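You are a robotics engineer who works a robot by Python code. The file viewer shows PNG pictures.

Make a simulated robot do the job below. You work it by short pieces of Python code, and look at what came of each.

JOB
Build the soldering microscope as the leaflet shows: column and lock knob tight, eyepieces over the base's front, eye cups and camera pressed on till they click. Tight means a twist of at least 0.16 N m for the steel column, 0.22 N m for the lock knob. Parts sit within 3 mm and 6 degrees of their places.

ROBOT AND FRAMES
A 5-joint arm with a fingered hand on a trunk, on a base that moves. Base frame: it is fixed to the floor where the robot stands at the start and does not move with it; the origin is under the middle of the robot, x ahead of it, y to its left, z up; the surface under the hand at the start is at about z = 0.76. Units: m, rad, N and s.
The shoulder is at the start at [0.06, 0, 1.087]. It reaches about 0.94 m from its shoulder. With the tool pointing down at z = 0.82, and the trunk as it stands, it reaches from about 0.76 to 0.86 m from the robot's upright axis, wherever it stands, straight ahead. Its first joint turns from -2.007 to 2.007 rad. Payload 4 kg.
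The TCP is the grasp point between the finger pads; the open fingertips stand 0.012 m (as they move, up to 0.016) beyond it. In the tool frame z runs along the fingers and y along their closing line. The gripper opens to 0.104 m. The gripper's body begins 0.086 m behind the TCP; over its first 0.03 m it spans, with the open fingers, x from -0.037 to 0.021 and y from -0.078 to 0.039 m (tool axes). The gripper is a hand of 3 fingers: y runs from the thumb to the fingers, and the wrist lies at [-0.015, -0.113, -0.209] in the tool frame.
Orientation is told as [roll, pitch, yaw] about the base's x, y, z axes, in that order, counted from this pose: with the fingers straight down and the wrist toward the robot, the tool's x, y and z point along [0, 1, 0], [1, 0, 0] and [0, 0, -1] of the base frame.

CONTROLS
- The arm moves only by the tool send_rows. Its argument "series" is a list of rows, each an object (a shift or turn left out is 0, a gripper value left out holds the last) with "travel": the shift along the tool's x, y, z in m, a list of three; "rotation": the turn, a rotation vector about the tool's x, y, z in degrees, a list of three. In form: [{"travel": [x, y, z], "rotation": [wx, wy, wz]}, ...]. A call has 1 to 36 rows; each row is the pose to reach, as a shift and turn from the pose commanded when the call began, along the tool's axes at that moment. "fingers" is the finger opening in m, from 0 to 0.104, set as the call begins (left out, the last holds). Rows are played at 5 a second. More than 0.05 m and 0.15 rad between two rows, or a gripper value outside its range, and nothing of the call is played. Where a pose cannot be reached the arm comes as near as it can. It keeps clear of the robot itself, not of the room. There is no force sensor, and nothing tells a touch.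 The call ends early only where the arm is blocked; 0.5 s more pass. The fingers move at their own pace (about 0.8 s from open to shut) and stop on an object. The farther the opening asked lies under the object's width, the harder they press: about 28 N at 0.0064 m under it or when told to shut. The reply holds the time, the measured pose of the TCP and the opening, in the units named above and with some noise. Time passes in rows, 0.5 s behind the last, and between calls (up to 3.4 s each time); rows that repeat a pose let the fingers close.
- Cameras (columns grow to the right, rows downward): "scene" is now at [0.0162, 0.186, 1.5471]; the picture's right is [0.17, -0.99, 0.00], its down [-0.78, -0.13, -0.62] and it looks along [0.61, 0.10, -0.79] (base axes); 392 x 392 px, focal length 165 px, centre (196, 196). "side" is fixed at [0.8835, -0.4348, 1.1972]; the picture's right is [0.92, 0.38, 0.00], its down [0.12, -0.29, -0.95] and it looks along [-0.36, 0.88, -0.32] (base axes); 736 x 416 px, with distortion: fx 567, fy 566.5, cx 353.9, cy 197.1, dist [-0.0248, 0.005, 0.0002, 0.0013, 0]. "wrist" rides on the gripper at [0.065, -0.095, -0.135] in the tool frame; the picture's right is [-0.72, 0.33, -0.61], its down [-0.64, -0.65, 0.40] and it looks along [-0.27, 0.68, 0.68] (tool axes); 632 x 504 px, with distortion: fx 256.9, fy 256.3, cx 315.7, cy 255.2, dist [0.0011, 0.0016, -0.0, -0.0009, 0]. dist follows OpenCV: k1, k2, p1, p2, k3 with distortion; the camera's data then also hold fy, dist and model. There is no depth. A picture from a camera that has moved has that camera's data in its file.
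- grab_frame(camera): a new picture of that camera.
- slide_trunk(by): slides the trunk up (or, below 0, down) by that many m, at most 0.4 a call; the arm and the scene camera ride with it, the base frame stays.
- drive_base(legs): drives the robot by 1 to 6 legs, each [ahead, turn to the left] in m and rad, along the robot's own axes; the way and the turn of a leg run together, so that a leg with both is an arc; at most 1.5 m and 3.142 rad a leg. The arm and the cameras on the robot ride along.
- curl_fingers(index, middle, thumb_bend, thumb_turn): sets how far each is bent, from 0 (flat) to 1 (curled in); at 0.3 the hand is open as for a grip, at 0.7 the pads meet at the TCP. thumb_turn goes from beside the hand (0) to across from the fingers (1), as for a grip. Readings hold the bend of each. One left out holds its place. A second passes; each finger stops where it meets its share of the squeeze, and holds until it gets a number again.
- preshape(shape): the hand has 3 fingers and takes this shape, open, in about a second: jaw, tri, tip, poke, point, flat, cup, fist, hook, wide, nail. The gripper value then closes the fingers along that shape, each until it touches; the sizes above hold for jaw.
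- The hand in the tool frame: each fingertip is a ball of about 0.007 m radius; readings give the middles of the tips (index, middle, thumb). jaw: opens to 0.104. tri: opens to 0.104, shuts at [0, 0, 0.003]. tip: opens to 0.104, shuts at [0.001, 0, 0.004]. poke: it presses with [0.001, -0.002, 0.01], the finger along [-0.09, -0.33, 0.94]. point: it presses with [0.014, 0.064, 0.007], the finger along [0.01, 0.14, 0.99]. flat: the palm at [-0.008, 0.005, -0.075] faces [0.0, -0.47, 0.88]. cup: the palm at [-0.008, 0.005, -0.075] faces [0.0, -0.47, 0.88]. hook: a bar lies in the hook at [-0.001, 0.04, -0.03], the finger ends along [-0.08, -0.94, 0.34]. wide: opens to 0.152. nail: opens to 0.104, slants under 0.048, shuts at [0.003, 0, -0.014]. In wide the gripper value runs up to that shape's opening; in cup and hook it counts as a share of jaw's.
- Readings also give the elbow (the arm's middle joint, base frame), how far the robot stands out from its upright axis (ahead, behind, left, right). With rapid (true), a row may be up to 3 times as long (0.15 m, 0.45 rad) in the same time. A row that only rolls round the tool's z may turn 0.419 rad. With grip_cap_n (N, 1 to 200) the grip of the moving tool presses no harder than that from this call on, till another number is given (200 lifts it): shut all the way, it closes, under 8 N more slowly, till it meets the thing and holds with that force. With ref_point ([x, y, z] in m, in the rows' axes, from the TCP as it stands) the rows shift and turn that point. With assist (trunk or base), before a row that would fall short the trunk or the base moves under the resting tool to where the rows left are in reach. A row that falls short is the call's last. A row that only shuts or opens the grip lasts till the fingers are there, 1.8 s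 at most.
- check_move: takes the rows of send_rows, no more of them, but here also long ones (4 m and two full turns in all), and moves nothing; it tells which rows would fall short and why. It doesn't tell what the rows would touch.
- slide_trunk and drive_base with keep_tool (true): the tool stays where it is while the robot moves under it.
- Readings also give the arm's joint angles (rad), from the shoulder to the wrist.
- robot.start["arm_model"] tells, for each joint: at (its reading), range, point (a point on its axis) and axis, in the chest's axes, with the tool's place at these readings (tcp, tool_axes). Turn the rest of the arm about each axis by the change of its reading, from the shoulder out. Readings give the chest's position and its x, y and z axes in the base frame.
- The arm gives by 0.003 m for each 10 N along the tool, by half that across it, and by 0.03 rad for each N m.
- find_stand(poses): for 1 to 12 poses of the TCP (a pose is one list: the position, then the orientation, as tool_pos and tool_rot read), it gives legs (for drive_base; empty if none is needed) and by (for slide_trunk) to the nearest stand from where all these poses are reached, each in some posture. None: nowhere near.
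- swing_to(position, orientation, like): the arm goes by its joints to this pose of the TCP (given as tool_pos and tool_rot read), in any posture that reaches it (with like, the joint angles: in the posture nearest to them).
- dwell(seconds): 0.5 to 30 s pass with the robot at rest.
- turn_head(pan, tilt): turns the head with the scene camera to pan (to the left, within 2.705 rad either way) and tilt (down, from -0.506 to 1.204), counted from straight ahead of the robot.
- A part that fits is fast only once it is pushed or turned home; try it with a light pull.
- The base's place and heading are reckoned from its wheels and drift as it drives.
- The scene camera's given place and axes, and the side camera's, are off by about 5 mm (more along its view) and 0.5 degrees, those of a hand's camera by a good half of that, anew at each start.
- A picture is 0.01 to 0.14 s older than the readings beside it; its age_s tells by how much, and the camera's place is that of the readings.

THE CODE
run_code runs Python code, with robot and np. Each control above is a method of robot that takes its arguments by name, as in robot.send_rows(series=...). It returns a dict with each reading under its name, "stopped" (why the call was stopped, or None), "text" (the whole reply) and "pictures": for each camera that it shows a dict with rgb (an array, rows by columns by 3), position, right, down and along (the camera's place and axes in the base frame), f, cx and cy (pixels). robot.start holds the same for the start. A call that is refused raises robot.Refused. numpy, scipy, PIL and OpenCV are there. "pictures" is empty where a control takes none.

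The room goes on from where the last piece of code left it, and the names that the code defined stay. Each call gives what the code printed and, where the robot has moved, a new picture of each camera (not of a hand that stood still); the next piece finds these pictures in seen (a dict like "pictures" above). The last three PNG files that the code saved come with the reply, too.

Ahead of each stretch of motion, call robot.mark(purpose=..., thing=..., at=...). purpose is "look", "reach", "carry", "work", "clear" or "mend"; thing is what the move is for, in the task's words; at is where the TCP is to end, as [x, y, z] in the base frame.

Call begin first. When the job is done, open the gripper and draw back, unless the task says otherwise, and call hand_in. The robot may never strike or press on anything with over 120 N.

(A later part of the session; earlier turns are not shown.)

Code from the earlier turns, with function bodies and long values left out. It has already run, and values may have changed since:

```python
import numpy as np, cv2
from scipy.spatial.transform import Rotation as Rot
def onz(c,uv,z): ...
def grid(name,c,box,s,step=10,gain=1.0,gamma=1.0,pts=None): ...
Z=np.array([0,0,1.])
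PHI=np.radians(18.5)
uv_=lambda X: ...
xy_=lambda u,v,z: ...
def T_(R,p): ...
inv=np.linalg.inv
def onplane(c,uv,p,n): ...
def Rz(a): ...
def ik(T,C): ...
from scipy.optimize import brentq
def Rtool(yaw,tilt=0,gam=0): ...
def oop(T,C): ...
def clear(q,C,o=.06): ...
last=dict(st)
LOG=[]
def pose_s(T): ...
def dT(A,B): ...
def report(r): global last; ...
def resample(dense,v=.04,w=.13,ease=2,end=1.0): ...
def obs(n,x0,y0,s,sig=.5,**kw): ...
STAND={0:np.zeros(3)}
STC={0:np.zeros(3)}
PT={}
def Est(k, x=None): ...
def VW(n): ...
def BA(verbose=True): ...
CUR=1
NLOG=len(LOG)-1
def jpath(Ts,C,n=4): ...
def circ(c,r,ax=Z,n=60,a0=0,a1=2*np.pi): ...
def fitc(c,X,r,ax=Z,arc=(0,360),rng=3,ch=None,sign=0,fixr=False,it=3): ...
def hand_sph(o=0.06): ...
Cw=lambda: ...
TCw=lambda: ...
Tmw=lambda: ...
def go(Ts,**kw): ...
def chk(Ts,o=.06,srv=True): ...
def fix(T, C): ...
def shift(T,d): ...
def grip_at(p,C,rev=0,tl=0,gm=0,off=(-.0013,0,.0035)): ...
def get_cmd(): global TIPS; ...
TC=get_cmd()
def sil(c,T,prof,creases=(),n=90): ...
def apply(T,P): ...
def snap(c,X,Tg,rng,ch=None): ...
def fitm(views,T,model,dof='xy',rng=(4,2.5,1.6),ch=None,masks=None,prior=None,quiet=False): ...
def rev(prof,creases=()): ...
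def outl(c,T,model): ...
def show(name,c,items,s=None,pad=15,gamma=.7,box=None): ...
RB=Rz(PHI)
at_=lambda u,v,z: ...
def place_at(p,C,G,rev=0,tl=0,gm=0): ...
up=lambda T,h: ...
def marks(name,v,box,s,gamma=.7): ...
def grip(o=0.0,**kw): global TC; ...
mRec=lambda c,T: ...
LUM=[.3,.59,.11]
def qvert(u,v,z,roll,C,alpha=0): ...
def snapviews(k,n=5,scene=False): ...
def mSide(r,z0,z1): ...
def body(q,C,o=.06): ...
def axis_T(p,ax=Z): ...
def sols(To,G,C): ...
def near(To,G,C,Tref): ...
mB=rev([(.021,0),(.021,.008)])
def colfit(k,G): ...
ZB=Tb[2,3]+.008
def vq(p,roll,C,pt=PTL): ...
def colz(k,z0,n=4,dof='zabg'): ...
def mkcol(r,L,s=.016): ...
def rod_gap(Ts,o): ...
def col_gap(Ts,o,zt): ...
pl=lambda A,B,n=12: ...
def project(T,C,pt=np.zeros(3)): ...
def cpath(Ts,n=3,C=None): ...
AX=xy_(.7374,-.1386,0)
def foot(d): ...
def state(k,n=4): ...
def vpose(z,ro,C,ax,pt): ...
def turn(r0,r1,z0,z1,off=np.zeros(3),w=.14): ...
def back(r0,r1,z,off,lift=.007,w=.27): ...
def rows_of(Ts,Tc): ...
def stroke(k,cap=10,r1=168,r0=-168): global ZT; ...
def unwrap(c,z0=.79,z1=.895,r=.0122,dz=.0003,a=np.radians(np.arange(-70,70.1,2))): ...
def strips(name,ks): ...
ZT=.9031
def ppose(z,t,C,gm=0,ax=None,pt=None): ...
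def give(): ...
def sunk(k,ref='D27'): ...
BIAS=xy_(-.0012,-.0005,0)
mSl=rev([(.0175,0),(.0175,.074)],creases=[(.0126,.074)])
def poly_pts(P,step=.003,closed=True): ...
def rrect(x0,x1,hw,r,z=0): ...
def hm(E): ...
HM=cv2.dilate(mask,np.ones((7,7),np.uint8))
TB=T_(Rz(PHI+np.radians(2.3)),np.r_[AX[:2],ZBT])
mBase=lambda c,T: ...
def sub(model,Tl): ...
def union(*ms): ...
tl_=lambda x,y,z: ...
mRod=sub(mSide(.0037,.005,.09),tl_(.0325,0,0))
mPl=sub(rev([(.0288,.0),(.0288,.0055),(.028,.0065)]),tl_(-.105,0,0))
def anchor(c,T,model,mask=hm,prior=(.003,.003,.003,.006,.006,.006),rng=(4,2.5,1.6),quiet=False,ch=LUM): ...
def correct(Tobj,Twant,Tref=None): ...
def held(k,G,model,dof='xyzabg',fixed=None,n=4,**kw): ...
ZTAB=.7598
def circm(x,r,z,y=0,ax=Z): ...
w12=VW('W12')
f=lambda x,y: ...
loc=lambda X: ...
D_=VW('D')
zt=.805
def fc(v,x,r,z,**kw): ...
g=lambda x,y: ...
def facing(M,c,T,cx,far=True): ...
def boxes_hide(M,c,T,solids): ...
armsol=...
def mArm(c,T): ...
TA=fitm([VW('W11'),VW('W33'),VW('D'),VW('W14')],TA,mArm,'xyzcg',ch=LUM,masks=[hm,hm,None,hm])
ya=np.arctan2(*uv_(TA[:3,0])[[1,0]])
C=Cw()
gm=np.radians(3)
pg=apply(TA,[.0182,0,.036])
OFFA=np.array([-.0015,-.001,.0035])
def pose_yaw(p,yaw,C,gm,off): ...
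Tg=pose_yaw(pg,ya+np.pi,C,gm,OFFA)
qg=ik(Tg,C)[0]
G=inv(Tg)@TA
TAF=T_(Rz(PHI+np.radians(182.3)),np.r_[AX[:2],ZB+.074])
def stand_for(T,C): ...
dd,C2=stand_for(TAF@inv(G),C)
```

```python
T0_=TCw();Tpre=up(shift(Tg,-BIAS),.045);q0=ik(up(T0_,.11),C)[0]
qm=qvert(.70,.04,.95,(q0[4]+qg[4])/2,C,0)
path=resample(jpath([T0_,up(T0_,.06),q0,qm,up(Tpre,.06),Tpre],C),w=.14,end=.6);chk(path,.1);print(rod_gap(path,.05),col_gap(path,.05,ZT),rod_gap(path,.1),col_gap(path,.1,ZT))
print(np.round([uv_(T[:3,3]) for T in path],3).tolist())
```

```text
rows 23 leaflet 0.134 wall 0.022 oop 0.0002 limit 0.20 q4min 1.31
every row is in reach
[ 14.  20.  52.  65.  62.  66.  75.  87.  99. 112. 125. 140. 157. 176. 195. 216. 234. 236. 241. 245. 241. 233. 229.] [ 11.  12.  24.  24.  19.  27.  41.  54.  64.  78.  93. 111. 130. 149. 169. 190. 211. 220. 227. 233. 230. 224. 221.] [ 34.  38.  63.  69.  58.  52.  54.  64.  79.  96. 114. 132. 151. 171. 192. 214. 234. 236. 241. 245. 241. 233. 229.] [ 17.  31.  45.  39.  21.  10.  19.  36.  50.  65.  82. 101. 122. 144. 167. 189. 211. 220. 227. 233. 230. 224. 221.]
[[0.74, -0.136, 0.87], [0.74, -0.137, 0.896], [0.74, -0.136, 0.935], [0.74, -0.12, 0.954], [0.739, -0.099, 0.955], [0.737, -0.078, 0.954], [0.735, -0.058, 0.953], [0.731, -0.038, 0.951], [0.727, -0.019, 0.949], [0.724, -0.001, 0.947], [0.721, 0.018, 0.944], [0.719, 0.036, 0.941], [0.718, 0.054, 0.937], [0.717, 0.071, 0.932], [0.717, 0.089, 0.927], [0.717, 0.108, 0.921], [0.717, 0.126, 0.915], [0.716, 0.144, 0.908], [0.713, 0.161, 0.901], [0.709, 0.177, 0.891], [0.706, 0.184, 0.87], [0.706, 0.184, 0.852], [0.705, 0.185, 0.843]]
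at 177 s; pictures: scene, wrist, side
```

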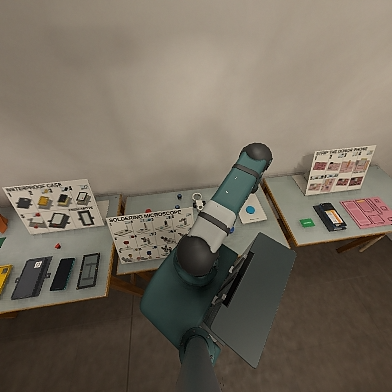

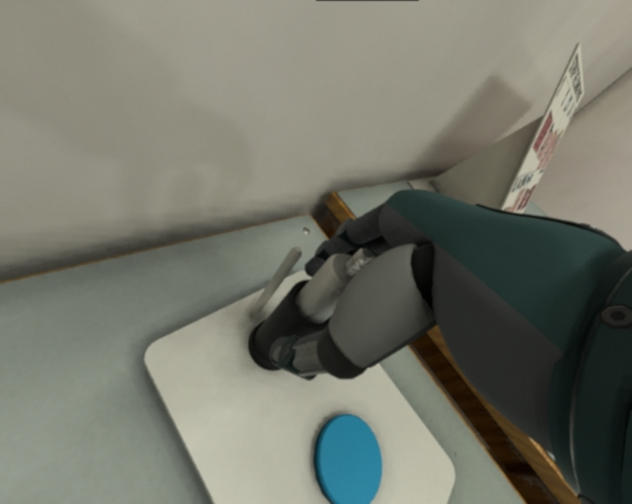

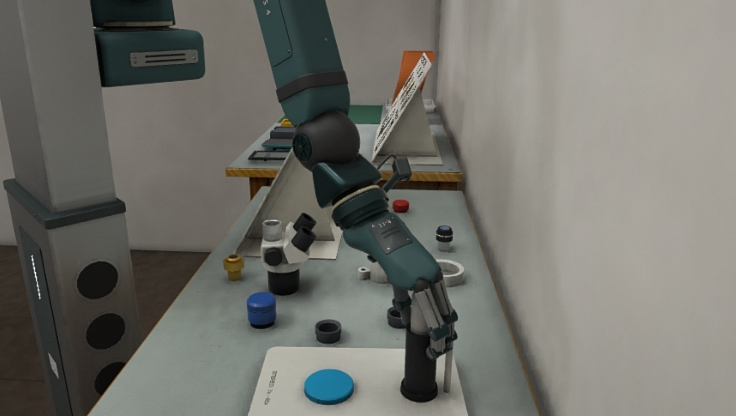

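```python
e=[uv_(onz(VW('W33'),p,ZTAB)) for p in [(5,290.5),(150,278),(290,266)]];print(e)
assert min(x[0] for x in e)>.862
robot.mark(purpose='reach',thing='focus arm',at=Tg[:3,3].tolist())
go(path,fingers=.1)
w,d=snapviews(38,5)
w2,E=anchor(w,TA,mArm,prior=(.003,.003,.002,.004,.004,.004));Tt=E@Tmw();print('seen-read',np.round(1000*uv_(Tt[:3,3]-Tmw()[:3,3]),1))
show('a.png',w2,[(TA,mArm)],pad=30);grid('b.png',w,(0,0,420,300),3,10,gamma=.7)
Ts2=fitm([d],T_(RB,np.r_[AX[:2],ZB]),rev([(.0175,.01),(.0175,.074)]),'zg',ch=LUM);show('c.png',d,[(Ts2,mSl)],pad=30,gamma=.5)
```

```text
[array([0.8757, 0.2283, 0.7598]), array([0.8759, 0.1511, 0.7598]), array([0.8761, 0.0273, 0.7598])]
t 182.1 stopped None | meas uvz [0.7087 0.1552 0.8425] rpy [ -11.     3.1 -178.1] open 0.0959 bend [0.31, 0.32, 0.34, 0.98] q [1.    1.265 1.316 1.18  2.806] chest [0.1468, 0.2815, 1.2714]
   cmd uvz [0.7106 0.1551 0.8431] rpy [ -11.    3. -178.] | cmd-want mm 0.1 mrad 0.3 | meas-cmd uvz mm [-1.9  0.1 -0.6] rot mrad [-0.8 -1.  -1.5]
   world uvz [0.7034 0.1846 0.8425] rpy [ -11.     3.1 -176.1]
fit xyzabc moved [ 0.1 -0.9  1.  -8.7 -0.6 12.7] bias [0.] med res 0.25 n [253] -> uvz [0.6812 0.162  0.8554] axis [-0.001  0.009  1.   ]
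seen-read [ 0.1  0.7 -0.8]
a.png box (68, 232, 332, 504) s 3
fit zg moved [1.6] bias [0.56] med res 0.27 n [122] -> uvz [ 0.7374 -0.1386  0.7861] axis [0. 0. 1.]
c.png box (373, 289, 466, 416) s 7
at 182 s; pictures: scene, wrist, side, a.png, b.png, c.png
```

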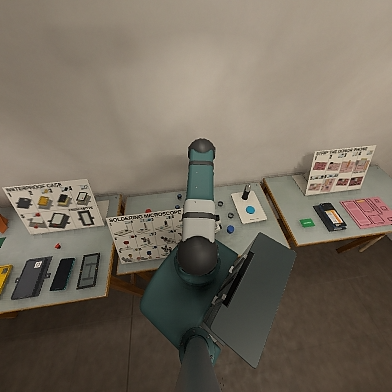

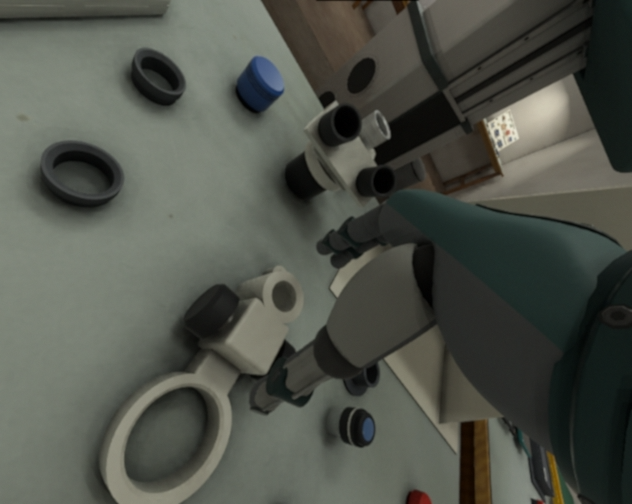

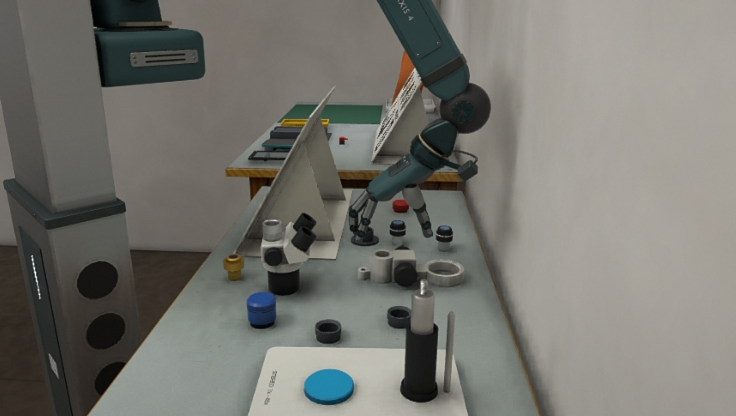

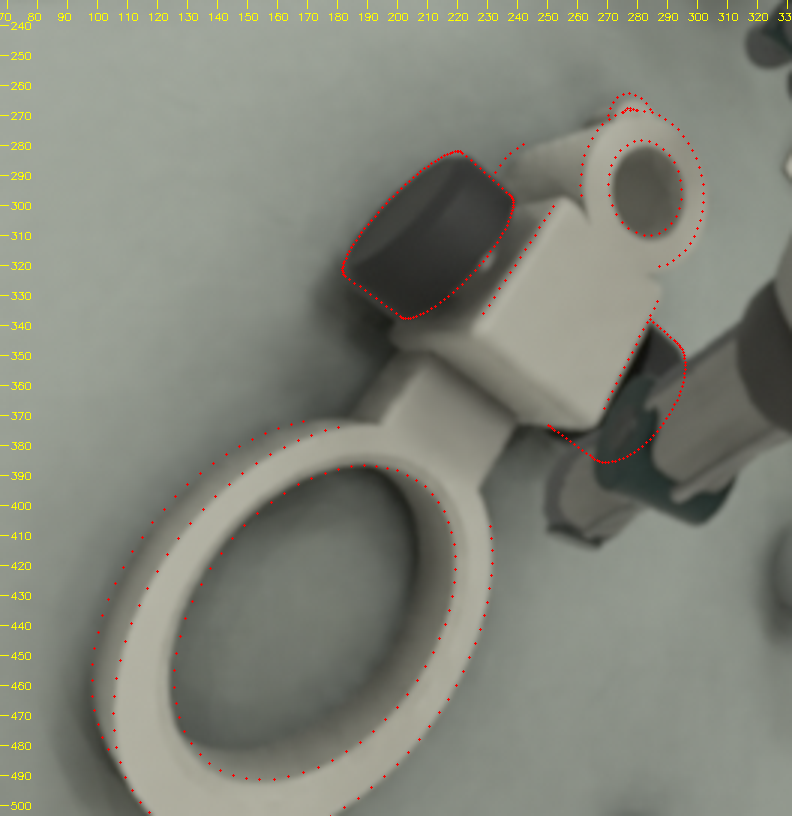

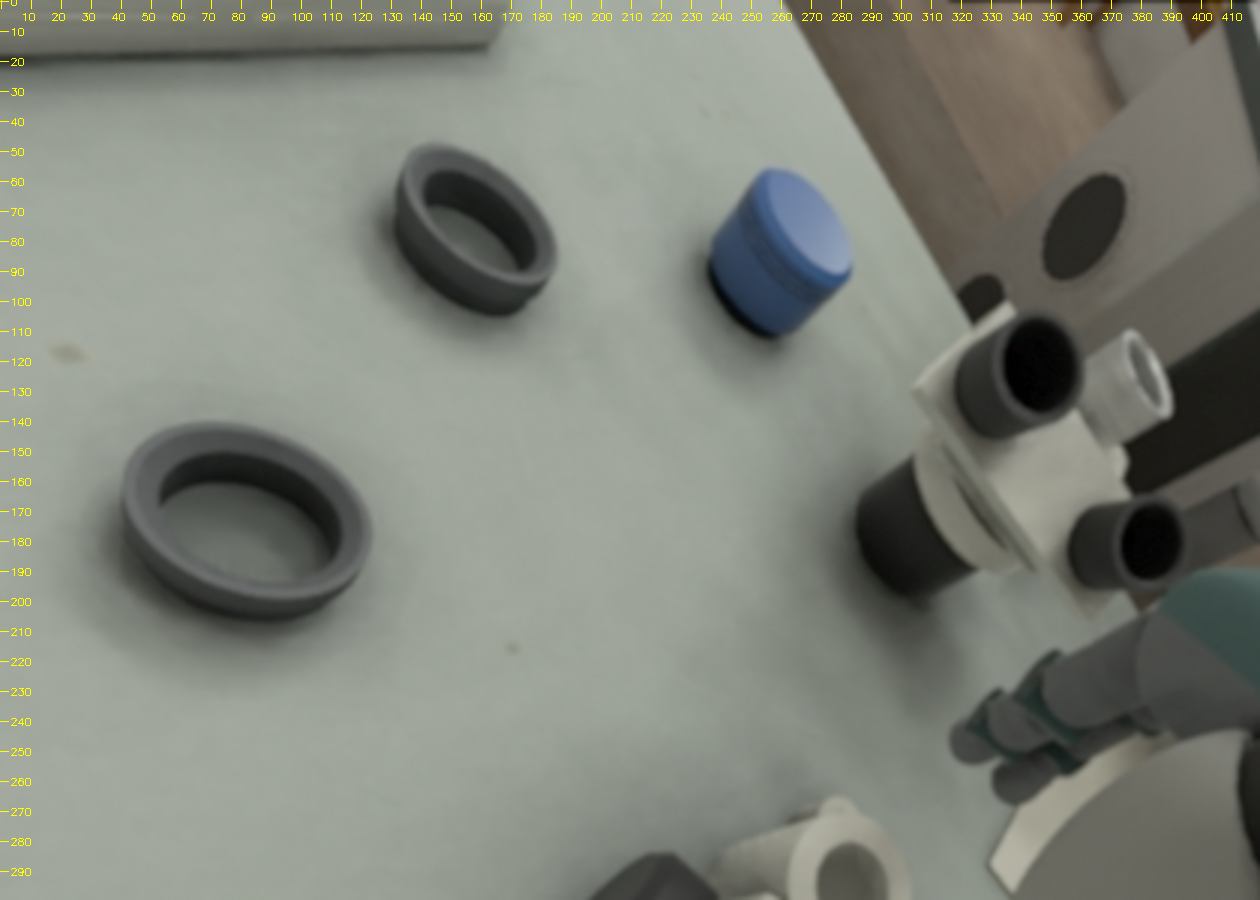

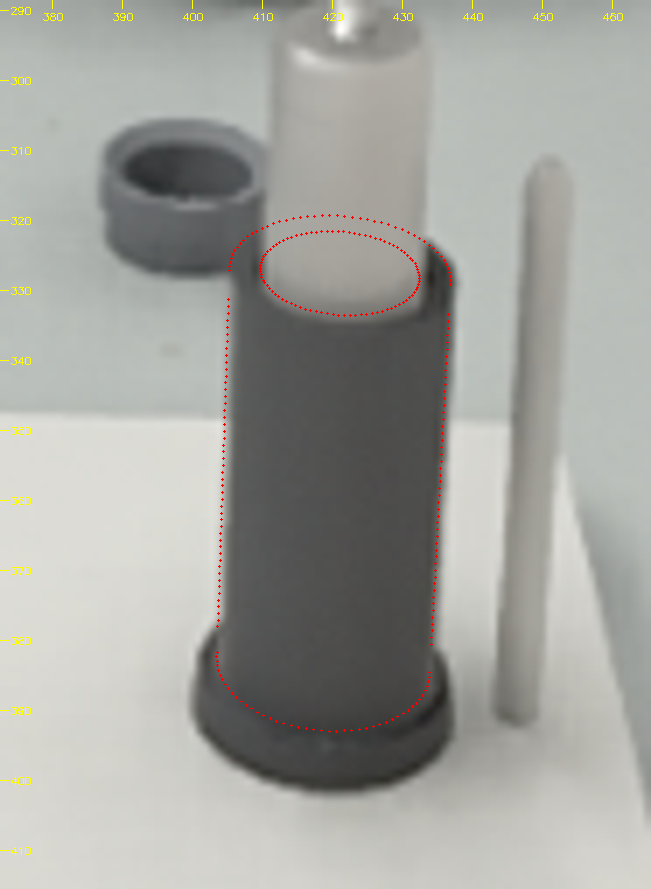

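```python
Tg2=shift(Tg,-xy_(-.0016,.0003,-.0008));Tg2=project(Tg2,C)
path=resample(cpath([TCw(),up(Tg2,.02),Tg2]),v=.018,end=.7)
go(path);print('grip point in tool',apply(inv(Tmw()),pg))
grip(0.0,grip_cap_n=25)
w,d=snapviews(39,5)
T39=fitm([w,d],TA,mArm,'xyzabcg',ch=LUM,masks=[hm,None]);print(np.degrees(np.arctan2(*uv_(T39[:3,0])[[1,0]])),apply(inv(T39)@Tmw(),last['fingertips']))
show('a.png',w,[(T39,mArm)],pad=30);show('b.png',d,[(T39,mArm)],pad=30)
```

```text
t 183.4 stopped None | meas uvz [0.7118 0.1537 0.7992] rpy [ -10.8    3.  -178. ] open 0.0959 bend [0.31, 0.32, 0.34, 0.98] q [1.    1.388 1.203 1.169 2.806] chest [0.147, 0.2815, 1.2714]
   cmd uvz [0.7109 0.1545 0.7989] rpy [ -11.1    3.  -178. ] | cmd-want mm 0.1 mrad 0.4 | meas-cmd uvz mm [ 0.9 -0.7  0.3] rot mrad [-4.7 -1.2  0.5]
   world uvz [0.7065 0.1832 0.7992] rpy [ -10.8    3.  -176. ]
grip point in tool [-0.0025  0.0015  0.0046]
t 185.2 stopped None | meas uvz [0.7121 0.1539 0.7995] rpy [ -10.8    3.1 -178. ] open 0.0676 bend [0.42, 0.42, 0.46, 0.99] q [0.998 1.386 1.204 1.168 2.808] chest [0.147, 0.2814, 1.2714]
   tips [[0.0056, 0.0422, 0.0039], [-0.0113, 0.0423, 0.0036], [0.0003, -0.0415, 0.0033]]
fit xyzabcg moved [-0.1 -2.5  0.9 -8.9  5.2 14. ] bias [0.18 0.09] med res 0.23 n [185, 365] -> uvz [0.6867 0.1827 0.76  ] axis [0.005 0.009 1.   ]
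4.794611997298538 [[-0.0221 -0.0054  0.0322]
 [-0.0221  0.0111  0.0358]
 [ 0.0615 -0.0015  0.0389]]
a.png box (92, 219, 373, 504) s 3
b.png box (327, 216, 493, 317) s 5
at 185 s; pictures: scene, wrist, side, a.png, b.png
```

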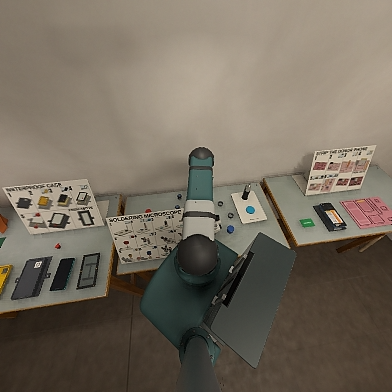

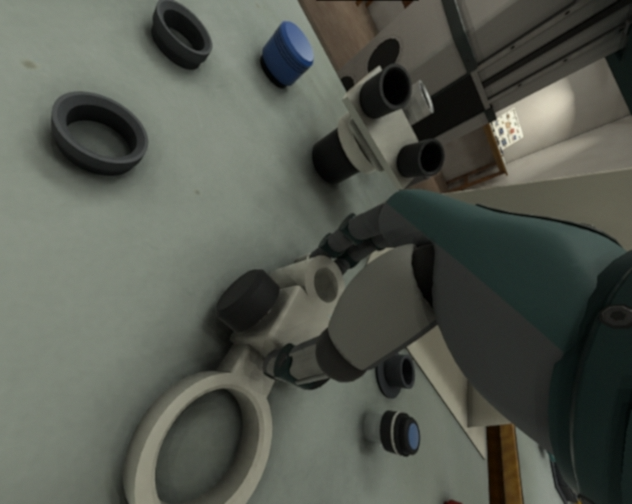

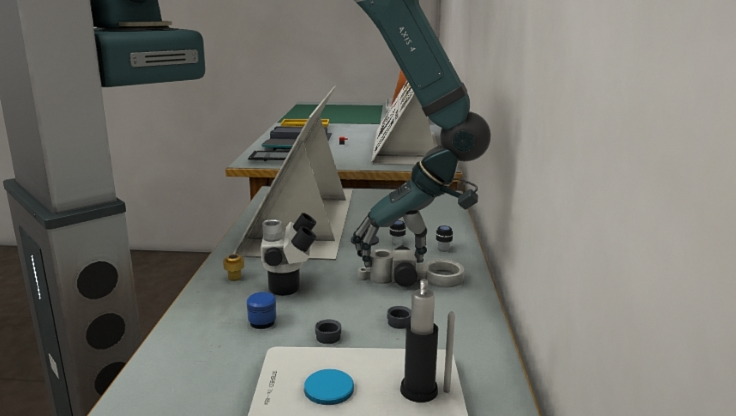

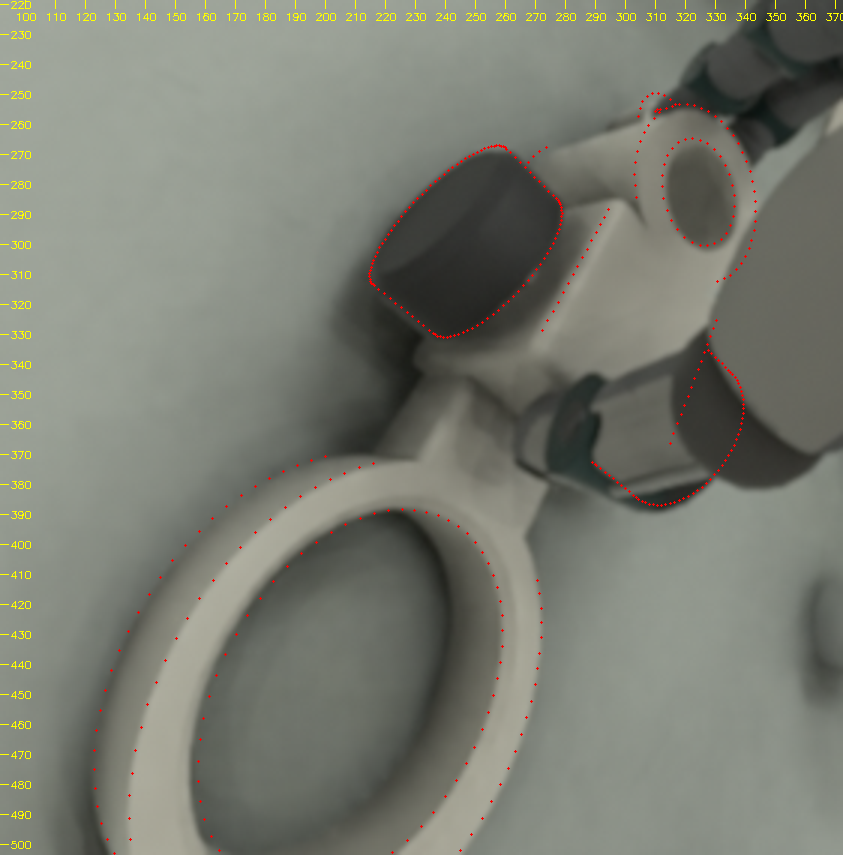

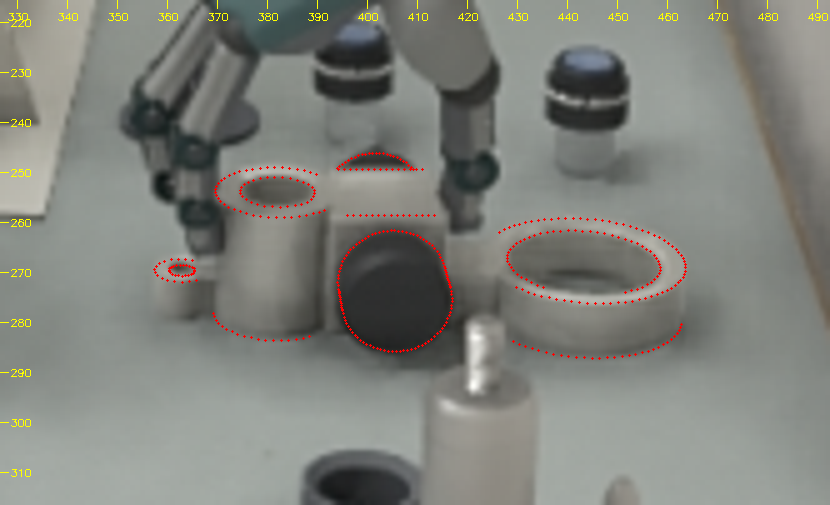

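```python
G=inv(Tmw())@T39;T0_=TCw();C=Cw()
robot.mark(purpose='carry',thing='focus arm',at=(TAF@inv(G))[:3,3].tolist())
T1=project(shift(T0_,xy_(-.012,-.01,.165)),C)
path=resample(cpath([T0_,up(T0_,.06),T1]),v=.03,ease=3);chk(path,.07,False);go(path)
w,d=snapviews(40,5)
T40=fitm([w,d],Tmw()@G,mArm,'xyzabcg',ch=LUM,masks=[hm,None],rng=(6,4,2.5,1.6));G2=inv(Tmw())@T40;print(G,G2,dT(G,G2))
show('a.png',w,[(T40,mArm)],pad=30);show('b.png',d,[(T40,mArm)],pad=30)
print(stand_for(TAF@inv(G2),C)[0],pose_s(TAF@inv(G2)))
```

```text
rows 9 leaflet 0.101 wall 0.023 oop 0.0000 limit 0.20 q4min 1.22
t 187.5 stopped None | meas uvz [0.6982 0.1417 0.9644] rpy [ -11.9    3.3 -178.6] open 0.0652 bend [0.42, 0.42, 0.48, 0.99] q [1.033 0.96  1.517 1.285 2.779] chest [0.1473, 0.2815, 1.2714]
   cmd uvz [0.6986 0.1449 0.9639] rpy [ -11.9    3.2 -178.6] | cmd-want mm 0.1 mrad 0.1 | meas-cmd uvz mm [-0.4 -3.2  0.4] rot mrad [ 0.5 -1.3  0.4]
   world uvz [0.6933 0.1707 0.9644] rpy [ -11.9    3.3 -176.6]
fit xyzabcg moved [-0.2 -0.7 -0.1 -8.  -1.9 -3.3] bias [-0.17  0.14] med res 0.32 n [188, 373] -> uvz [0.6731 0.1702 0.9247] axis [ 0.001 -0.002  1.   ]
[[-0.0014 -0.9806 -0.1958  0.0066]
 [-0.9981  0.0134 -0.0598  0.0222]
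 [ 0.0613  0.1953 -0.9788  0.0379]
 [ 0.      0.      0.      1.    ]] [[ 0.0016 -0.979  -0.2038  0.0073]
 [-0.9982  0.0105 -0.0584  0.0225]
 [ 0.0593  0.2035 -0.9773  0.0377]
 [ 0.      0.      0.      1.    ]] (np.float64(0.0007842086849299861), 0.008918408925172965)
a.png box (91, 218, 373, 504) s 3
b.png box (318, 126, 492, 225) s 5
-0.32954198867983464 uvz [ 0.7172 -0.1386  0.8982] rpy [-11.8   3.3   1.7]
at 187 s; pictures: scene, wrist, side, a.png, b.png
```

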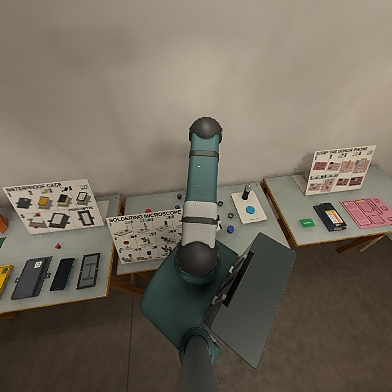

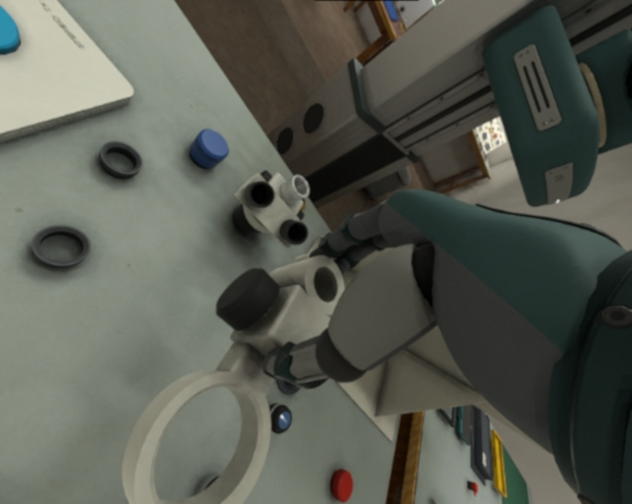

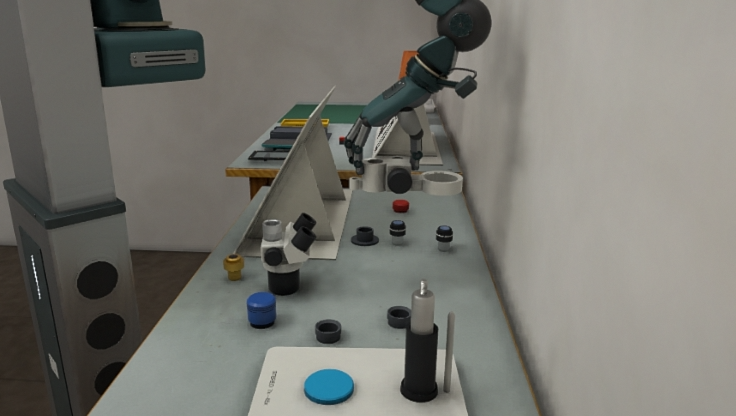

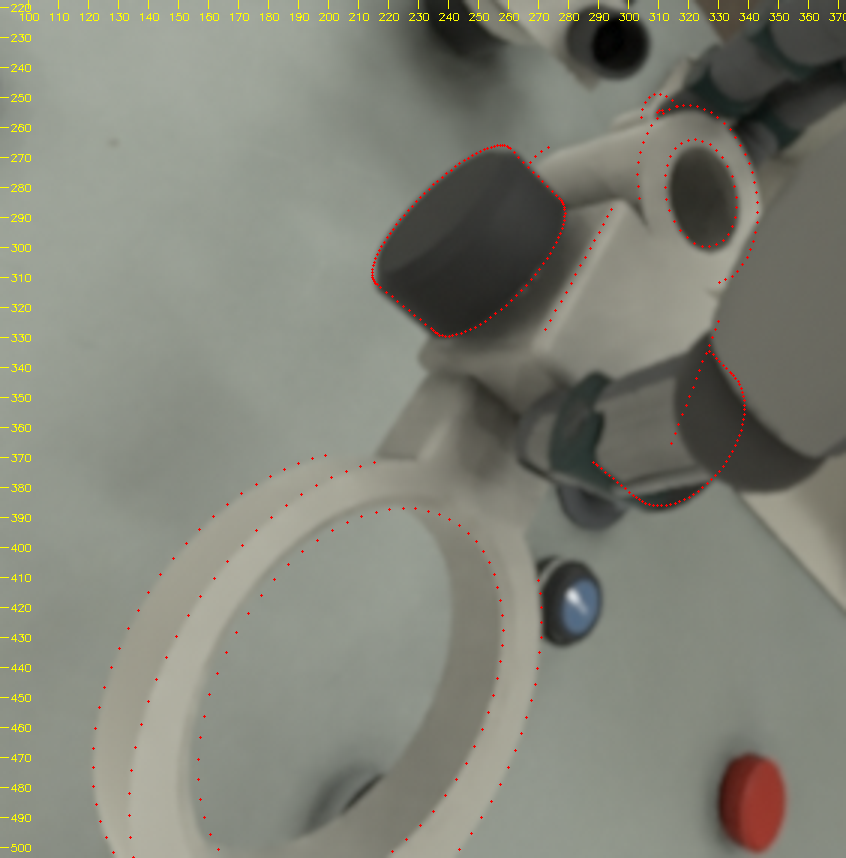

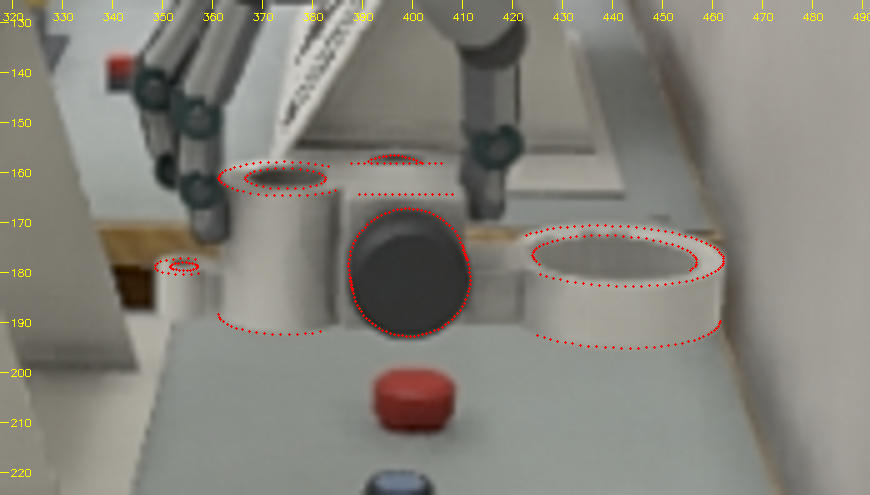

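```python
G=G2;HELD=(apply(G,[[-.03,0,.008],[0,0,.022],[.037,0,.022],[.037,.03,.022],[.037,-.03,.022],[.105,0,.01]]),np.array([.012,.03,.033,.022,.022,.036]))
q=ik(TCw(),C)[0]
print([np.round(clear(q,T_(C[:3,:3],C[:3,3]+x*C[:3,0]),.07),3).tolist() for x in np.linspace(0,-.34,6)])
def drive(legs):
    global CUR,NLOG,TC
    Eold=Est(CUR);r=robot.drive_base(legs=legs);report(r);print(r['robot x, y, heading'])
    k=max(STAND)+1;c=np.r_[r['robot x, y, heading'][:2],0];STC[k]=c;STAND[k]=np.r_[(apply(Eold,c)-c)[:2],STAND[CUR][2]];CUR=k;NLOG=len(LOG)-1;TC=get_cmd()
drive([[-.34,0]])
w,d=snapviews(41,5,True);print(pose_s(Tmw()))
marks('a.png','W41',(0,0,420,504),2);marks('b.png','S41',(120,130,320,280),6)
show('c.png',d,[(Tmw()@G,mArm)],pad=40)
```

```text
[[0.101, 0.036], [0.119, 0.083], [0.145, 0.13], [0.176, 0.178], [0.22, 0.225], [0.271, 0.272]]
t 189.8 stopped None | meas uvz [ 0.4511 -0.0975  0.9642] rpy [ -11.9    3.2 -179.1] open 0.0649 bend [0.42, 0.42, 0.48, 0.99] q [1.033 0.962 1.513 1.286 2.779] chest [-0.0093, -0.022, 1.2701]
[-0.0106, -0.0249, 1.083]
uvz [ 0.4548 -0.077   0.9642] rpy [ -11.9    3.2 -177.1]
c.png box (95, 161, 325, 297) s 3
at 190 s; pictures: scene, wrist, side, a.png, b.png, c.png
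```

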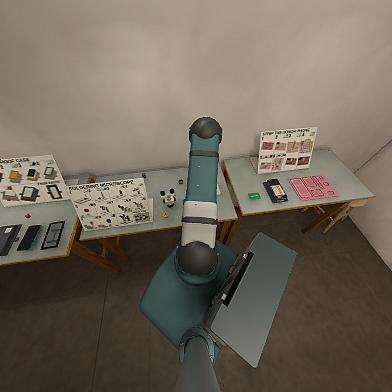

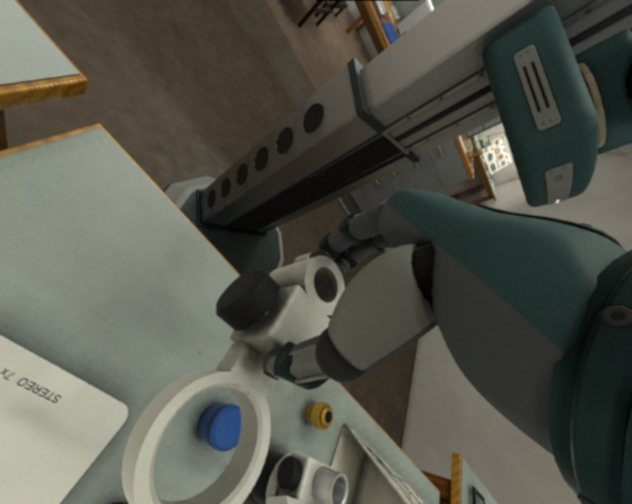

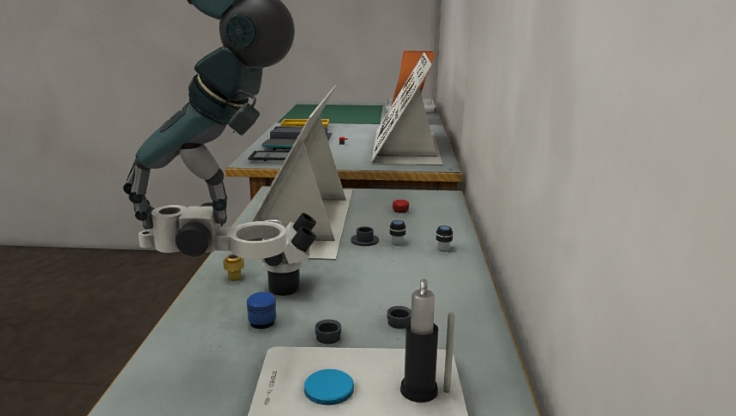

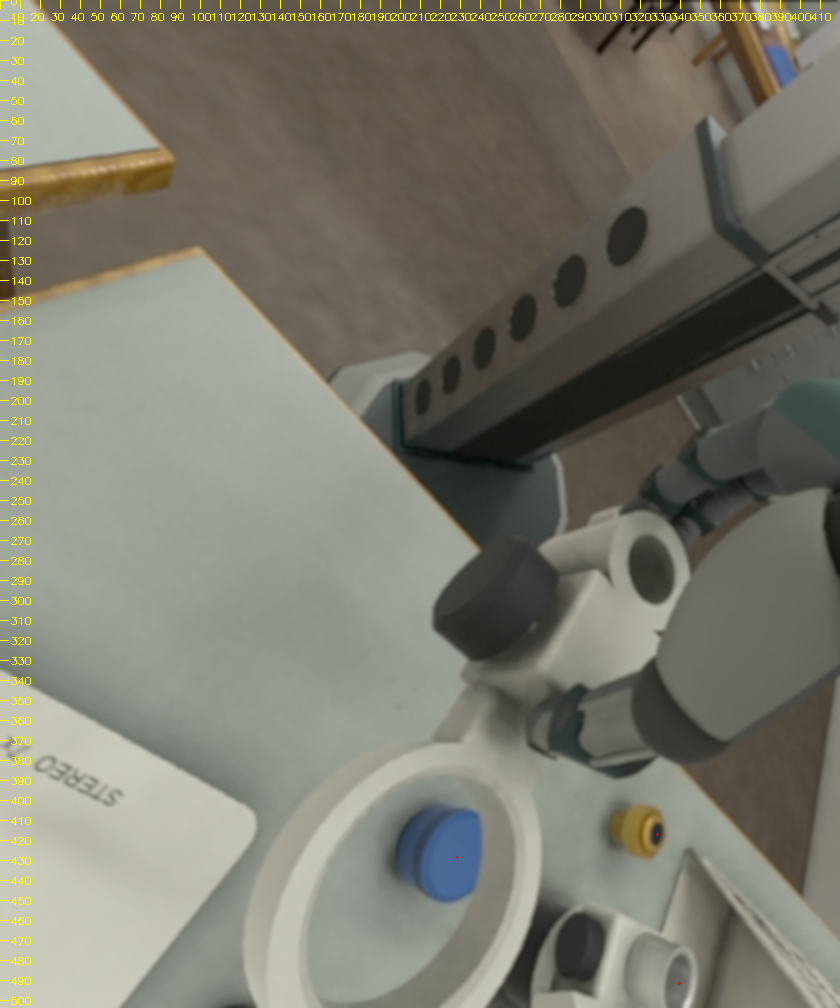

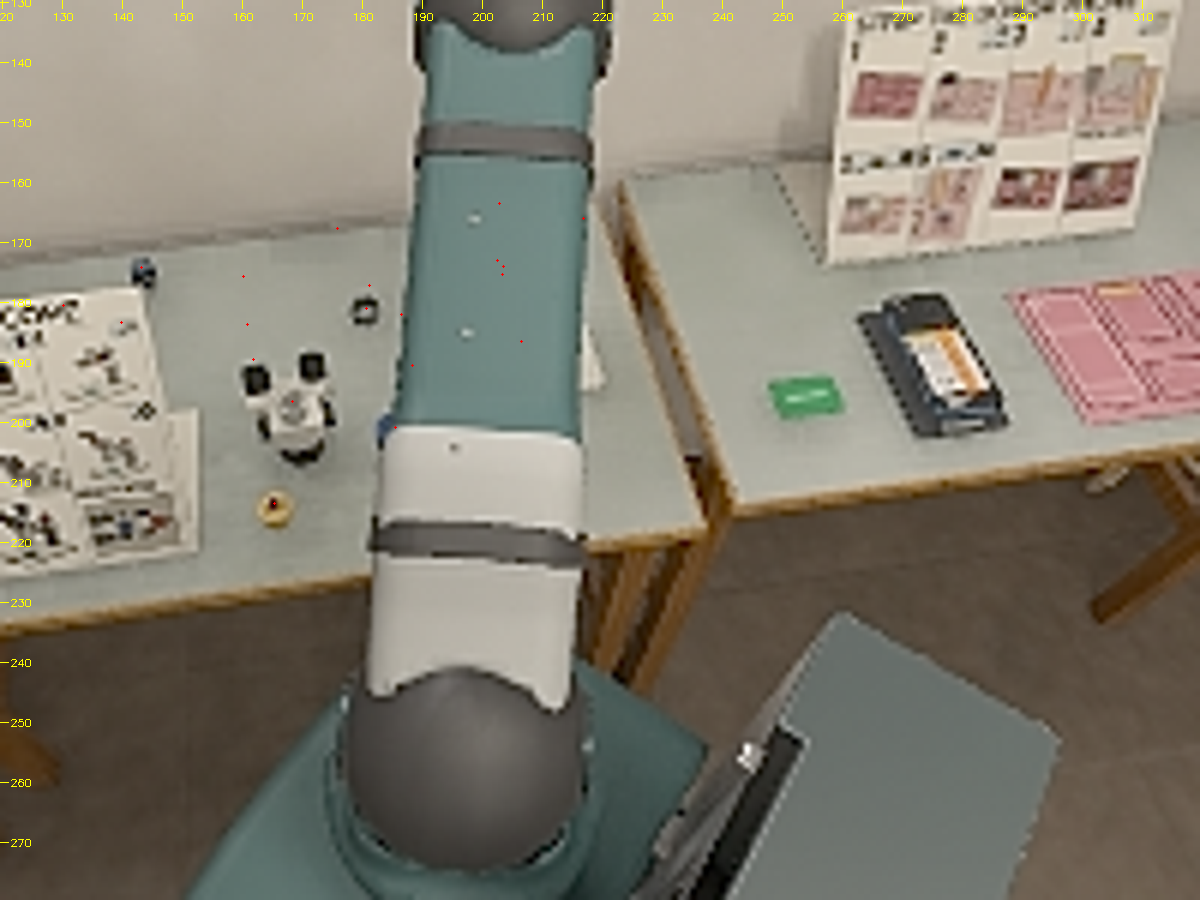

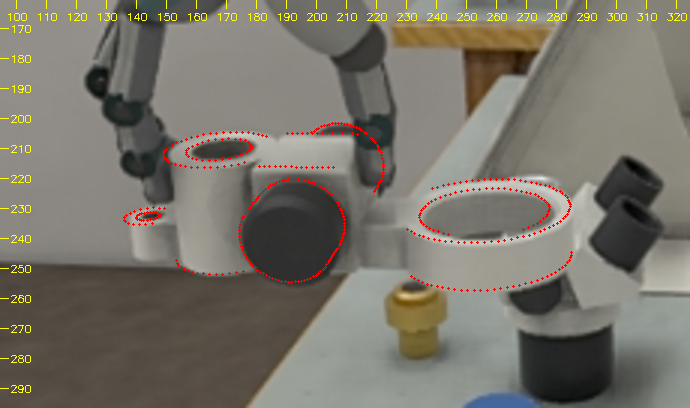

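```python
obs('W41',0,0,2,.8,gold=(657,833),port=(678,975));obs('S41',120,130,6,.5,gold=(273,504),port=(292,401),cup2=(365,308),ep2=(143,267))
BA(False)
C=Cw();T0_=TCw();q0=ik(T0_,C)[0]
def at_obj(To,G,C):   # keep position and upright, let the yaw give way
    F=lambda a:T_(Rz(a)@To[:3,:3],To[:3,3])@inv(G);a=brentq(lambda a:oop(F(a),C),-.5,.5);print('yaw gives %.1f deg'%np.degrees(a));return F(a)
Th=at_obj(T_(TAF[:3,:3],np.r_[AX[:2],.932]),G,C);qh=ik(Th,C)[0];print(pose_s(Th),qh)
qm=qvert(.53,-.10,1.045,(q0[4]+qh[4])/2,C,0)
path=resample(jpath([q0,(q0*.75+qm*.25)-[0,.06,0,0,0],qm,up(shift(Th,xy_(-.02,0,0)),.06),Th],C),w=.125,end=.5);chk(path,.07)
def held_gap(Ts):
    out=[]
    for T in Ts:
        Q=apply(T,HELD[0]);rr=np.linalg.norm(Q[:,:2]-AX[:2],axis=1);out.append([(np.hypot(np.maximum(0,rr-.012),np.maximum(0,Q[:,2]-.9185))-HELD[1]).min(),(Q[:,2]-HELD[1]).min()])
    return np.round(np.array(out).T,3)
print(held_gap(path));print(np.round([uv_(T[:3,3]) for T in path],3).tolist())
```

```text
W3 rms 0.55 [('ep2', [0.3, -1.2])]
W4 rms 0.55 [('ep2', [-0.3, 0.7])]
wrist [ 0.2  1.3  3.7  0.7 -0.4  0.7] +- [0.6 0.5 0.5 1.5 1.9 1. ]
side [ 1.9  1.9 -3.4  4.2 -1.2 -0.1] +- [1.9 1.9 2.3 2.1 2.1 2.3]
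scene [-3.4  0.1 -2.2 -5.8  5.4 -2.3] +- [3.  3.  3.  2.9 2.9 2.9]
stand 1 [-10.8   9.5  34.9] +- [0.7 1.2 1.8]
stand 2 [ 3.   3.4 40.5] +- [3.  4.1 8.9]
yaw gives 0.9 deg
uvz [ 0.7172 -0.1389  0.9717] rpy [-11.8   3.3   2.6] [ 1.0401  1.0738  1.2411  0.209  -0.359 ]
rows 31 leaflet 0.226 wall 0.095 oop 0.0001 limit 0.26 q4min 1.24
every row is in reach
[[0.155 0.15  0.147 0.149 0.154 0.162 0.171 0.178 0.178 0.179 0.179 0.179 0.179 0.172 0.162 0.151 0.139 0.128 0.116 0.105 0.094 0.084 0.075 0.067
  0.062 0.059 0.055 0.047 0.028 0.013 0.006]
 [0.904 0.917 0.936 0.942 0.946 0.95  0.953 0.956 0.959 0.962 0.965 0.967 0.968 0.97  0.971 0.972 0.974 0.974 0.975 0.976 0.976 0.977 0.977 0.976
  0.97  0.964 0.957 0.948 0.929 0.914 0.906]]
[[0.463, -0.077, 0.968], [0.472, -0.078, 0.976], [0.484, -0.08, 0.988], [0.494, -0.081, 0.996], [0.502, -0.082, 1.003], [0.508, -0.083, 1.009], [0.513, -0.084, 1.014], [0.518, -0.085, 1.019], [0.521, -0.087, 1.024], [0.524, -0.088, 1.028], [0.528, -0.09, 1.031], [0.533, -0.092, 1.033], [0.539, -0.093, 1.035], [0.546, -0.095, 1.036], [0.553, -0.097, 1.036], [0.561, -0.1, 1.036], [0.569, -0.102, 1.036], [0.578, -0.105, 1.036], [0.588, -0.108, 1.035], [0.599, -0.111, 1.033], [0.61, -0.114, 1.032], [0.622, -0.117, 1.031], [0.634, -0.12, 1.029], [0.646, -0.124, 1.028], [0.659, -0.128, 1.026], [0.673, -0.132, 1.024], [0.687, -0.136, 1.02], [0.7, -0.139, 1.013], [0.711, -0.14, 0.995], [0.715, -0.139, 0.979], [0.717, -0.139, 0.972]]
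at 190 s; pictures: scene, wrist, side
```

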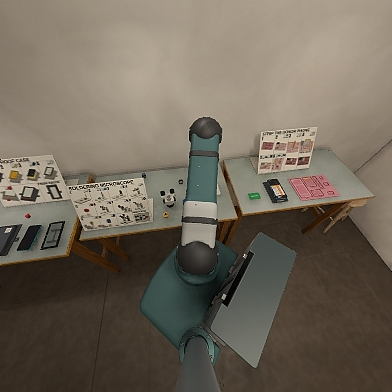

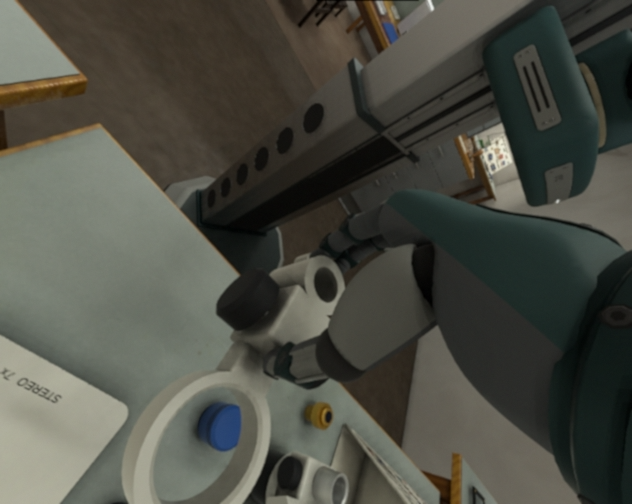

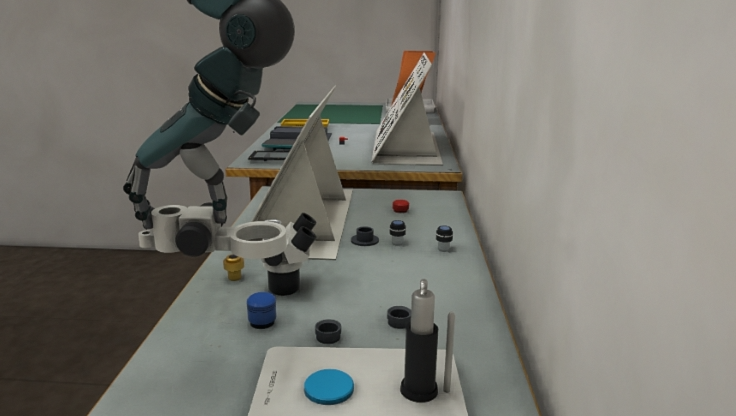

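```python
go(path)
mFix1=union(mBase,mB,mRod,mPl,mSide(.0175,.02,.08),mSide(.0122,.09,.12))
def hide_by(c,T,model,grow=3):
    m=HM.copy();px=outl(c,T,model);cv2.fillConvexPoly(m,cv2.convexHull(px.astype(np.int32)),1);m=cv2.dilate(m,np.ones((2*grow+1,)*2,np.uint8))
    return lambda E:m[np.clip(E[:,1].astype(int),0,503),np.clip(E[:,0].astype(int),0,631)]==0
w,d=snapviews(42,6)
show('a.png',w,[(Tmw()@G,mArm),(TB,mFix1)],box=(60,200,400,504));show('b.png',d,[(Tmw()@G,mArm),(TB,mFix1)],box=(280,170,480,350))
```

```text
t 196.9 stopped None | meas uvz [ 0.7082 -0.171   0.9708] rpy [-11.6   3.1   0. ] open 0.0646 bend [0.42, 0.42, 0.49, 0.99] q [ 1.038  1.08   1.232  0.206 -0.353] chest [-0.011, -0.0232, 1.2698]
   cmd uvz [ 0.7077 -0.1708  0.9718] rpy [-11.8   3.4   0.2] | cmd-want mm 0.1 mrad 0.2 | meas-cmd uvz mm [ 0.4 -0.1 -1. ] rot mrad [ 3.  -4.7 -4. ]
   world uvz [ 0.7176 -0.1391  0.9708] rpy [-11.6   3.1   2.3]
a.png box (60, 200, 400, 504) s 2
b.png box (280, 170, 480, 350) s 4
at 197 s; pictures: scene, wrist, side, a.png, b.png
```

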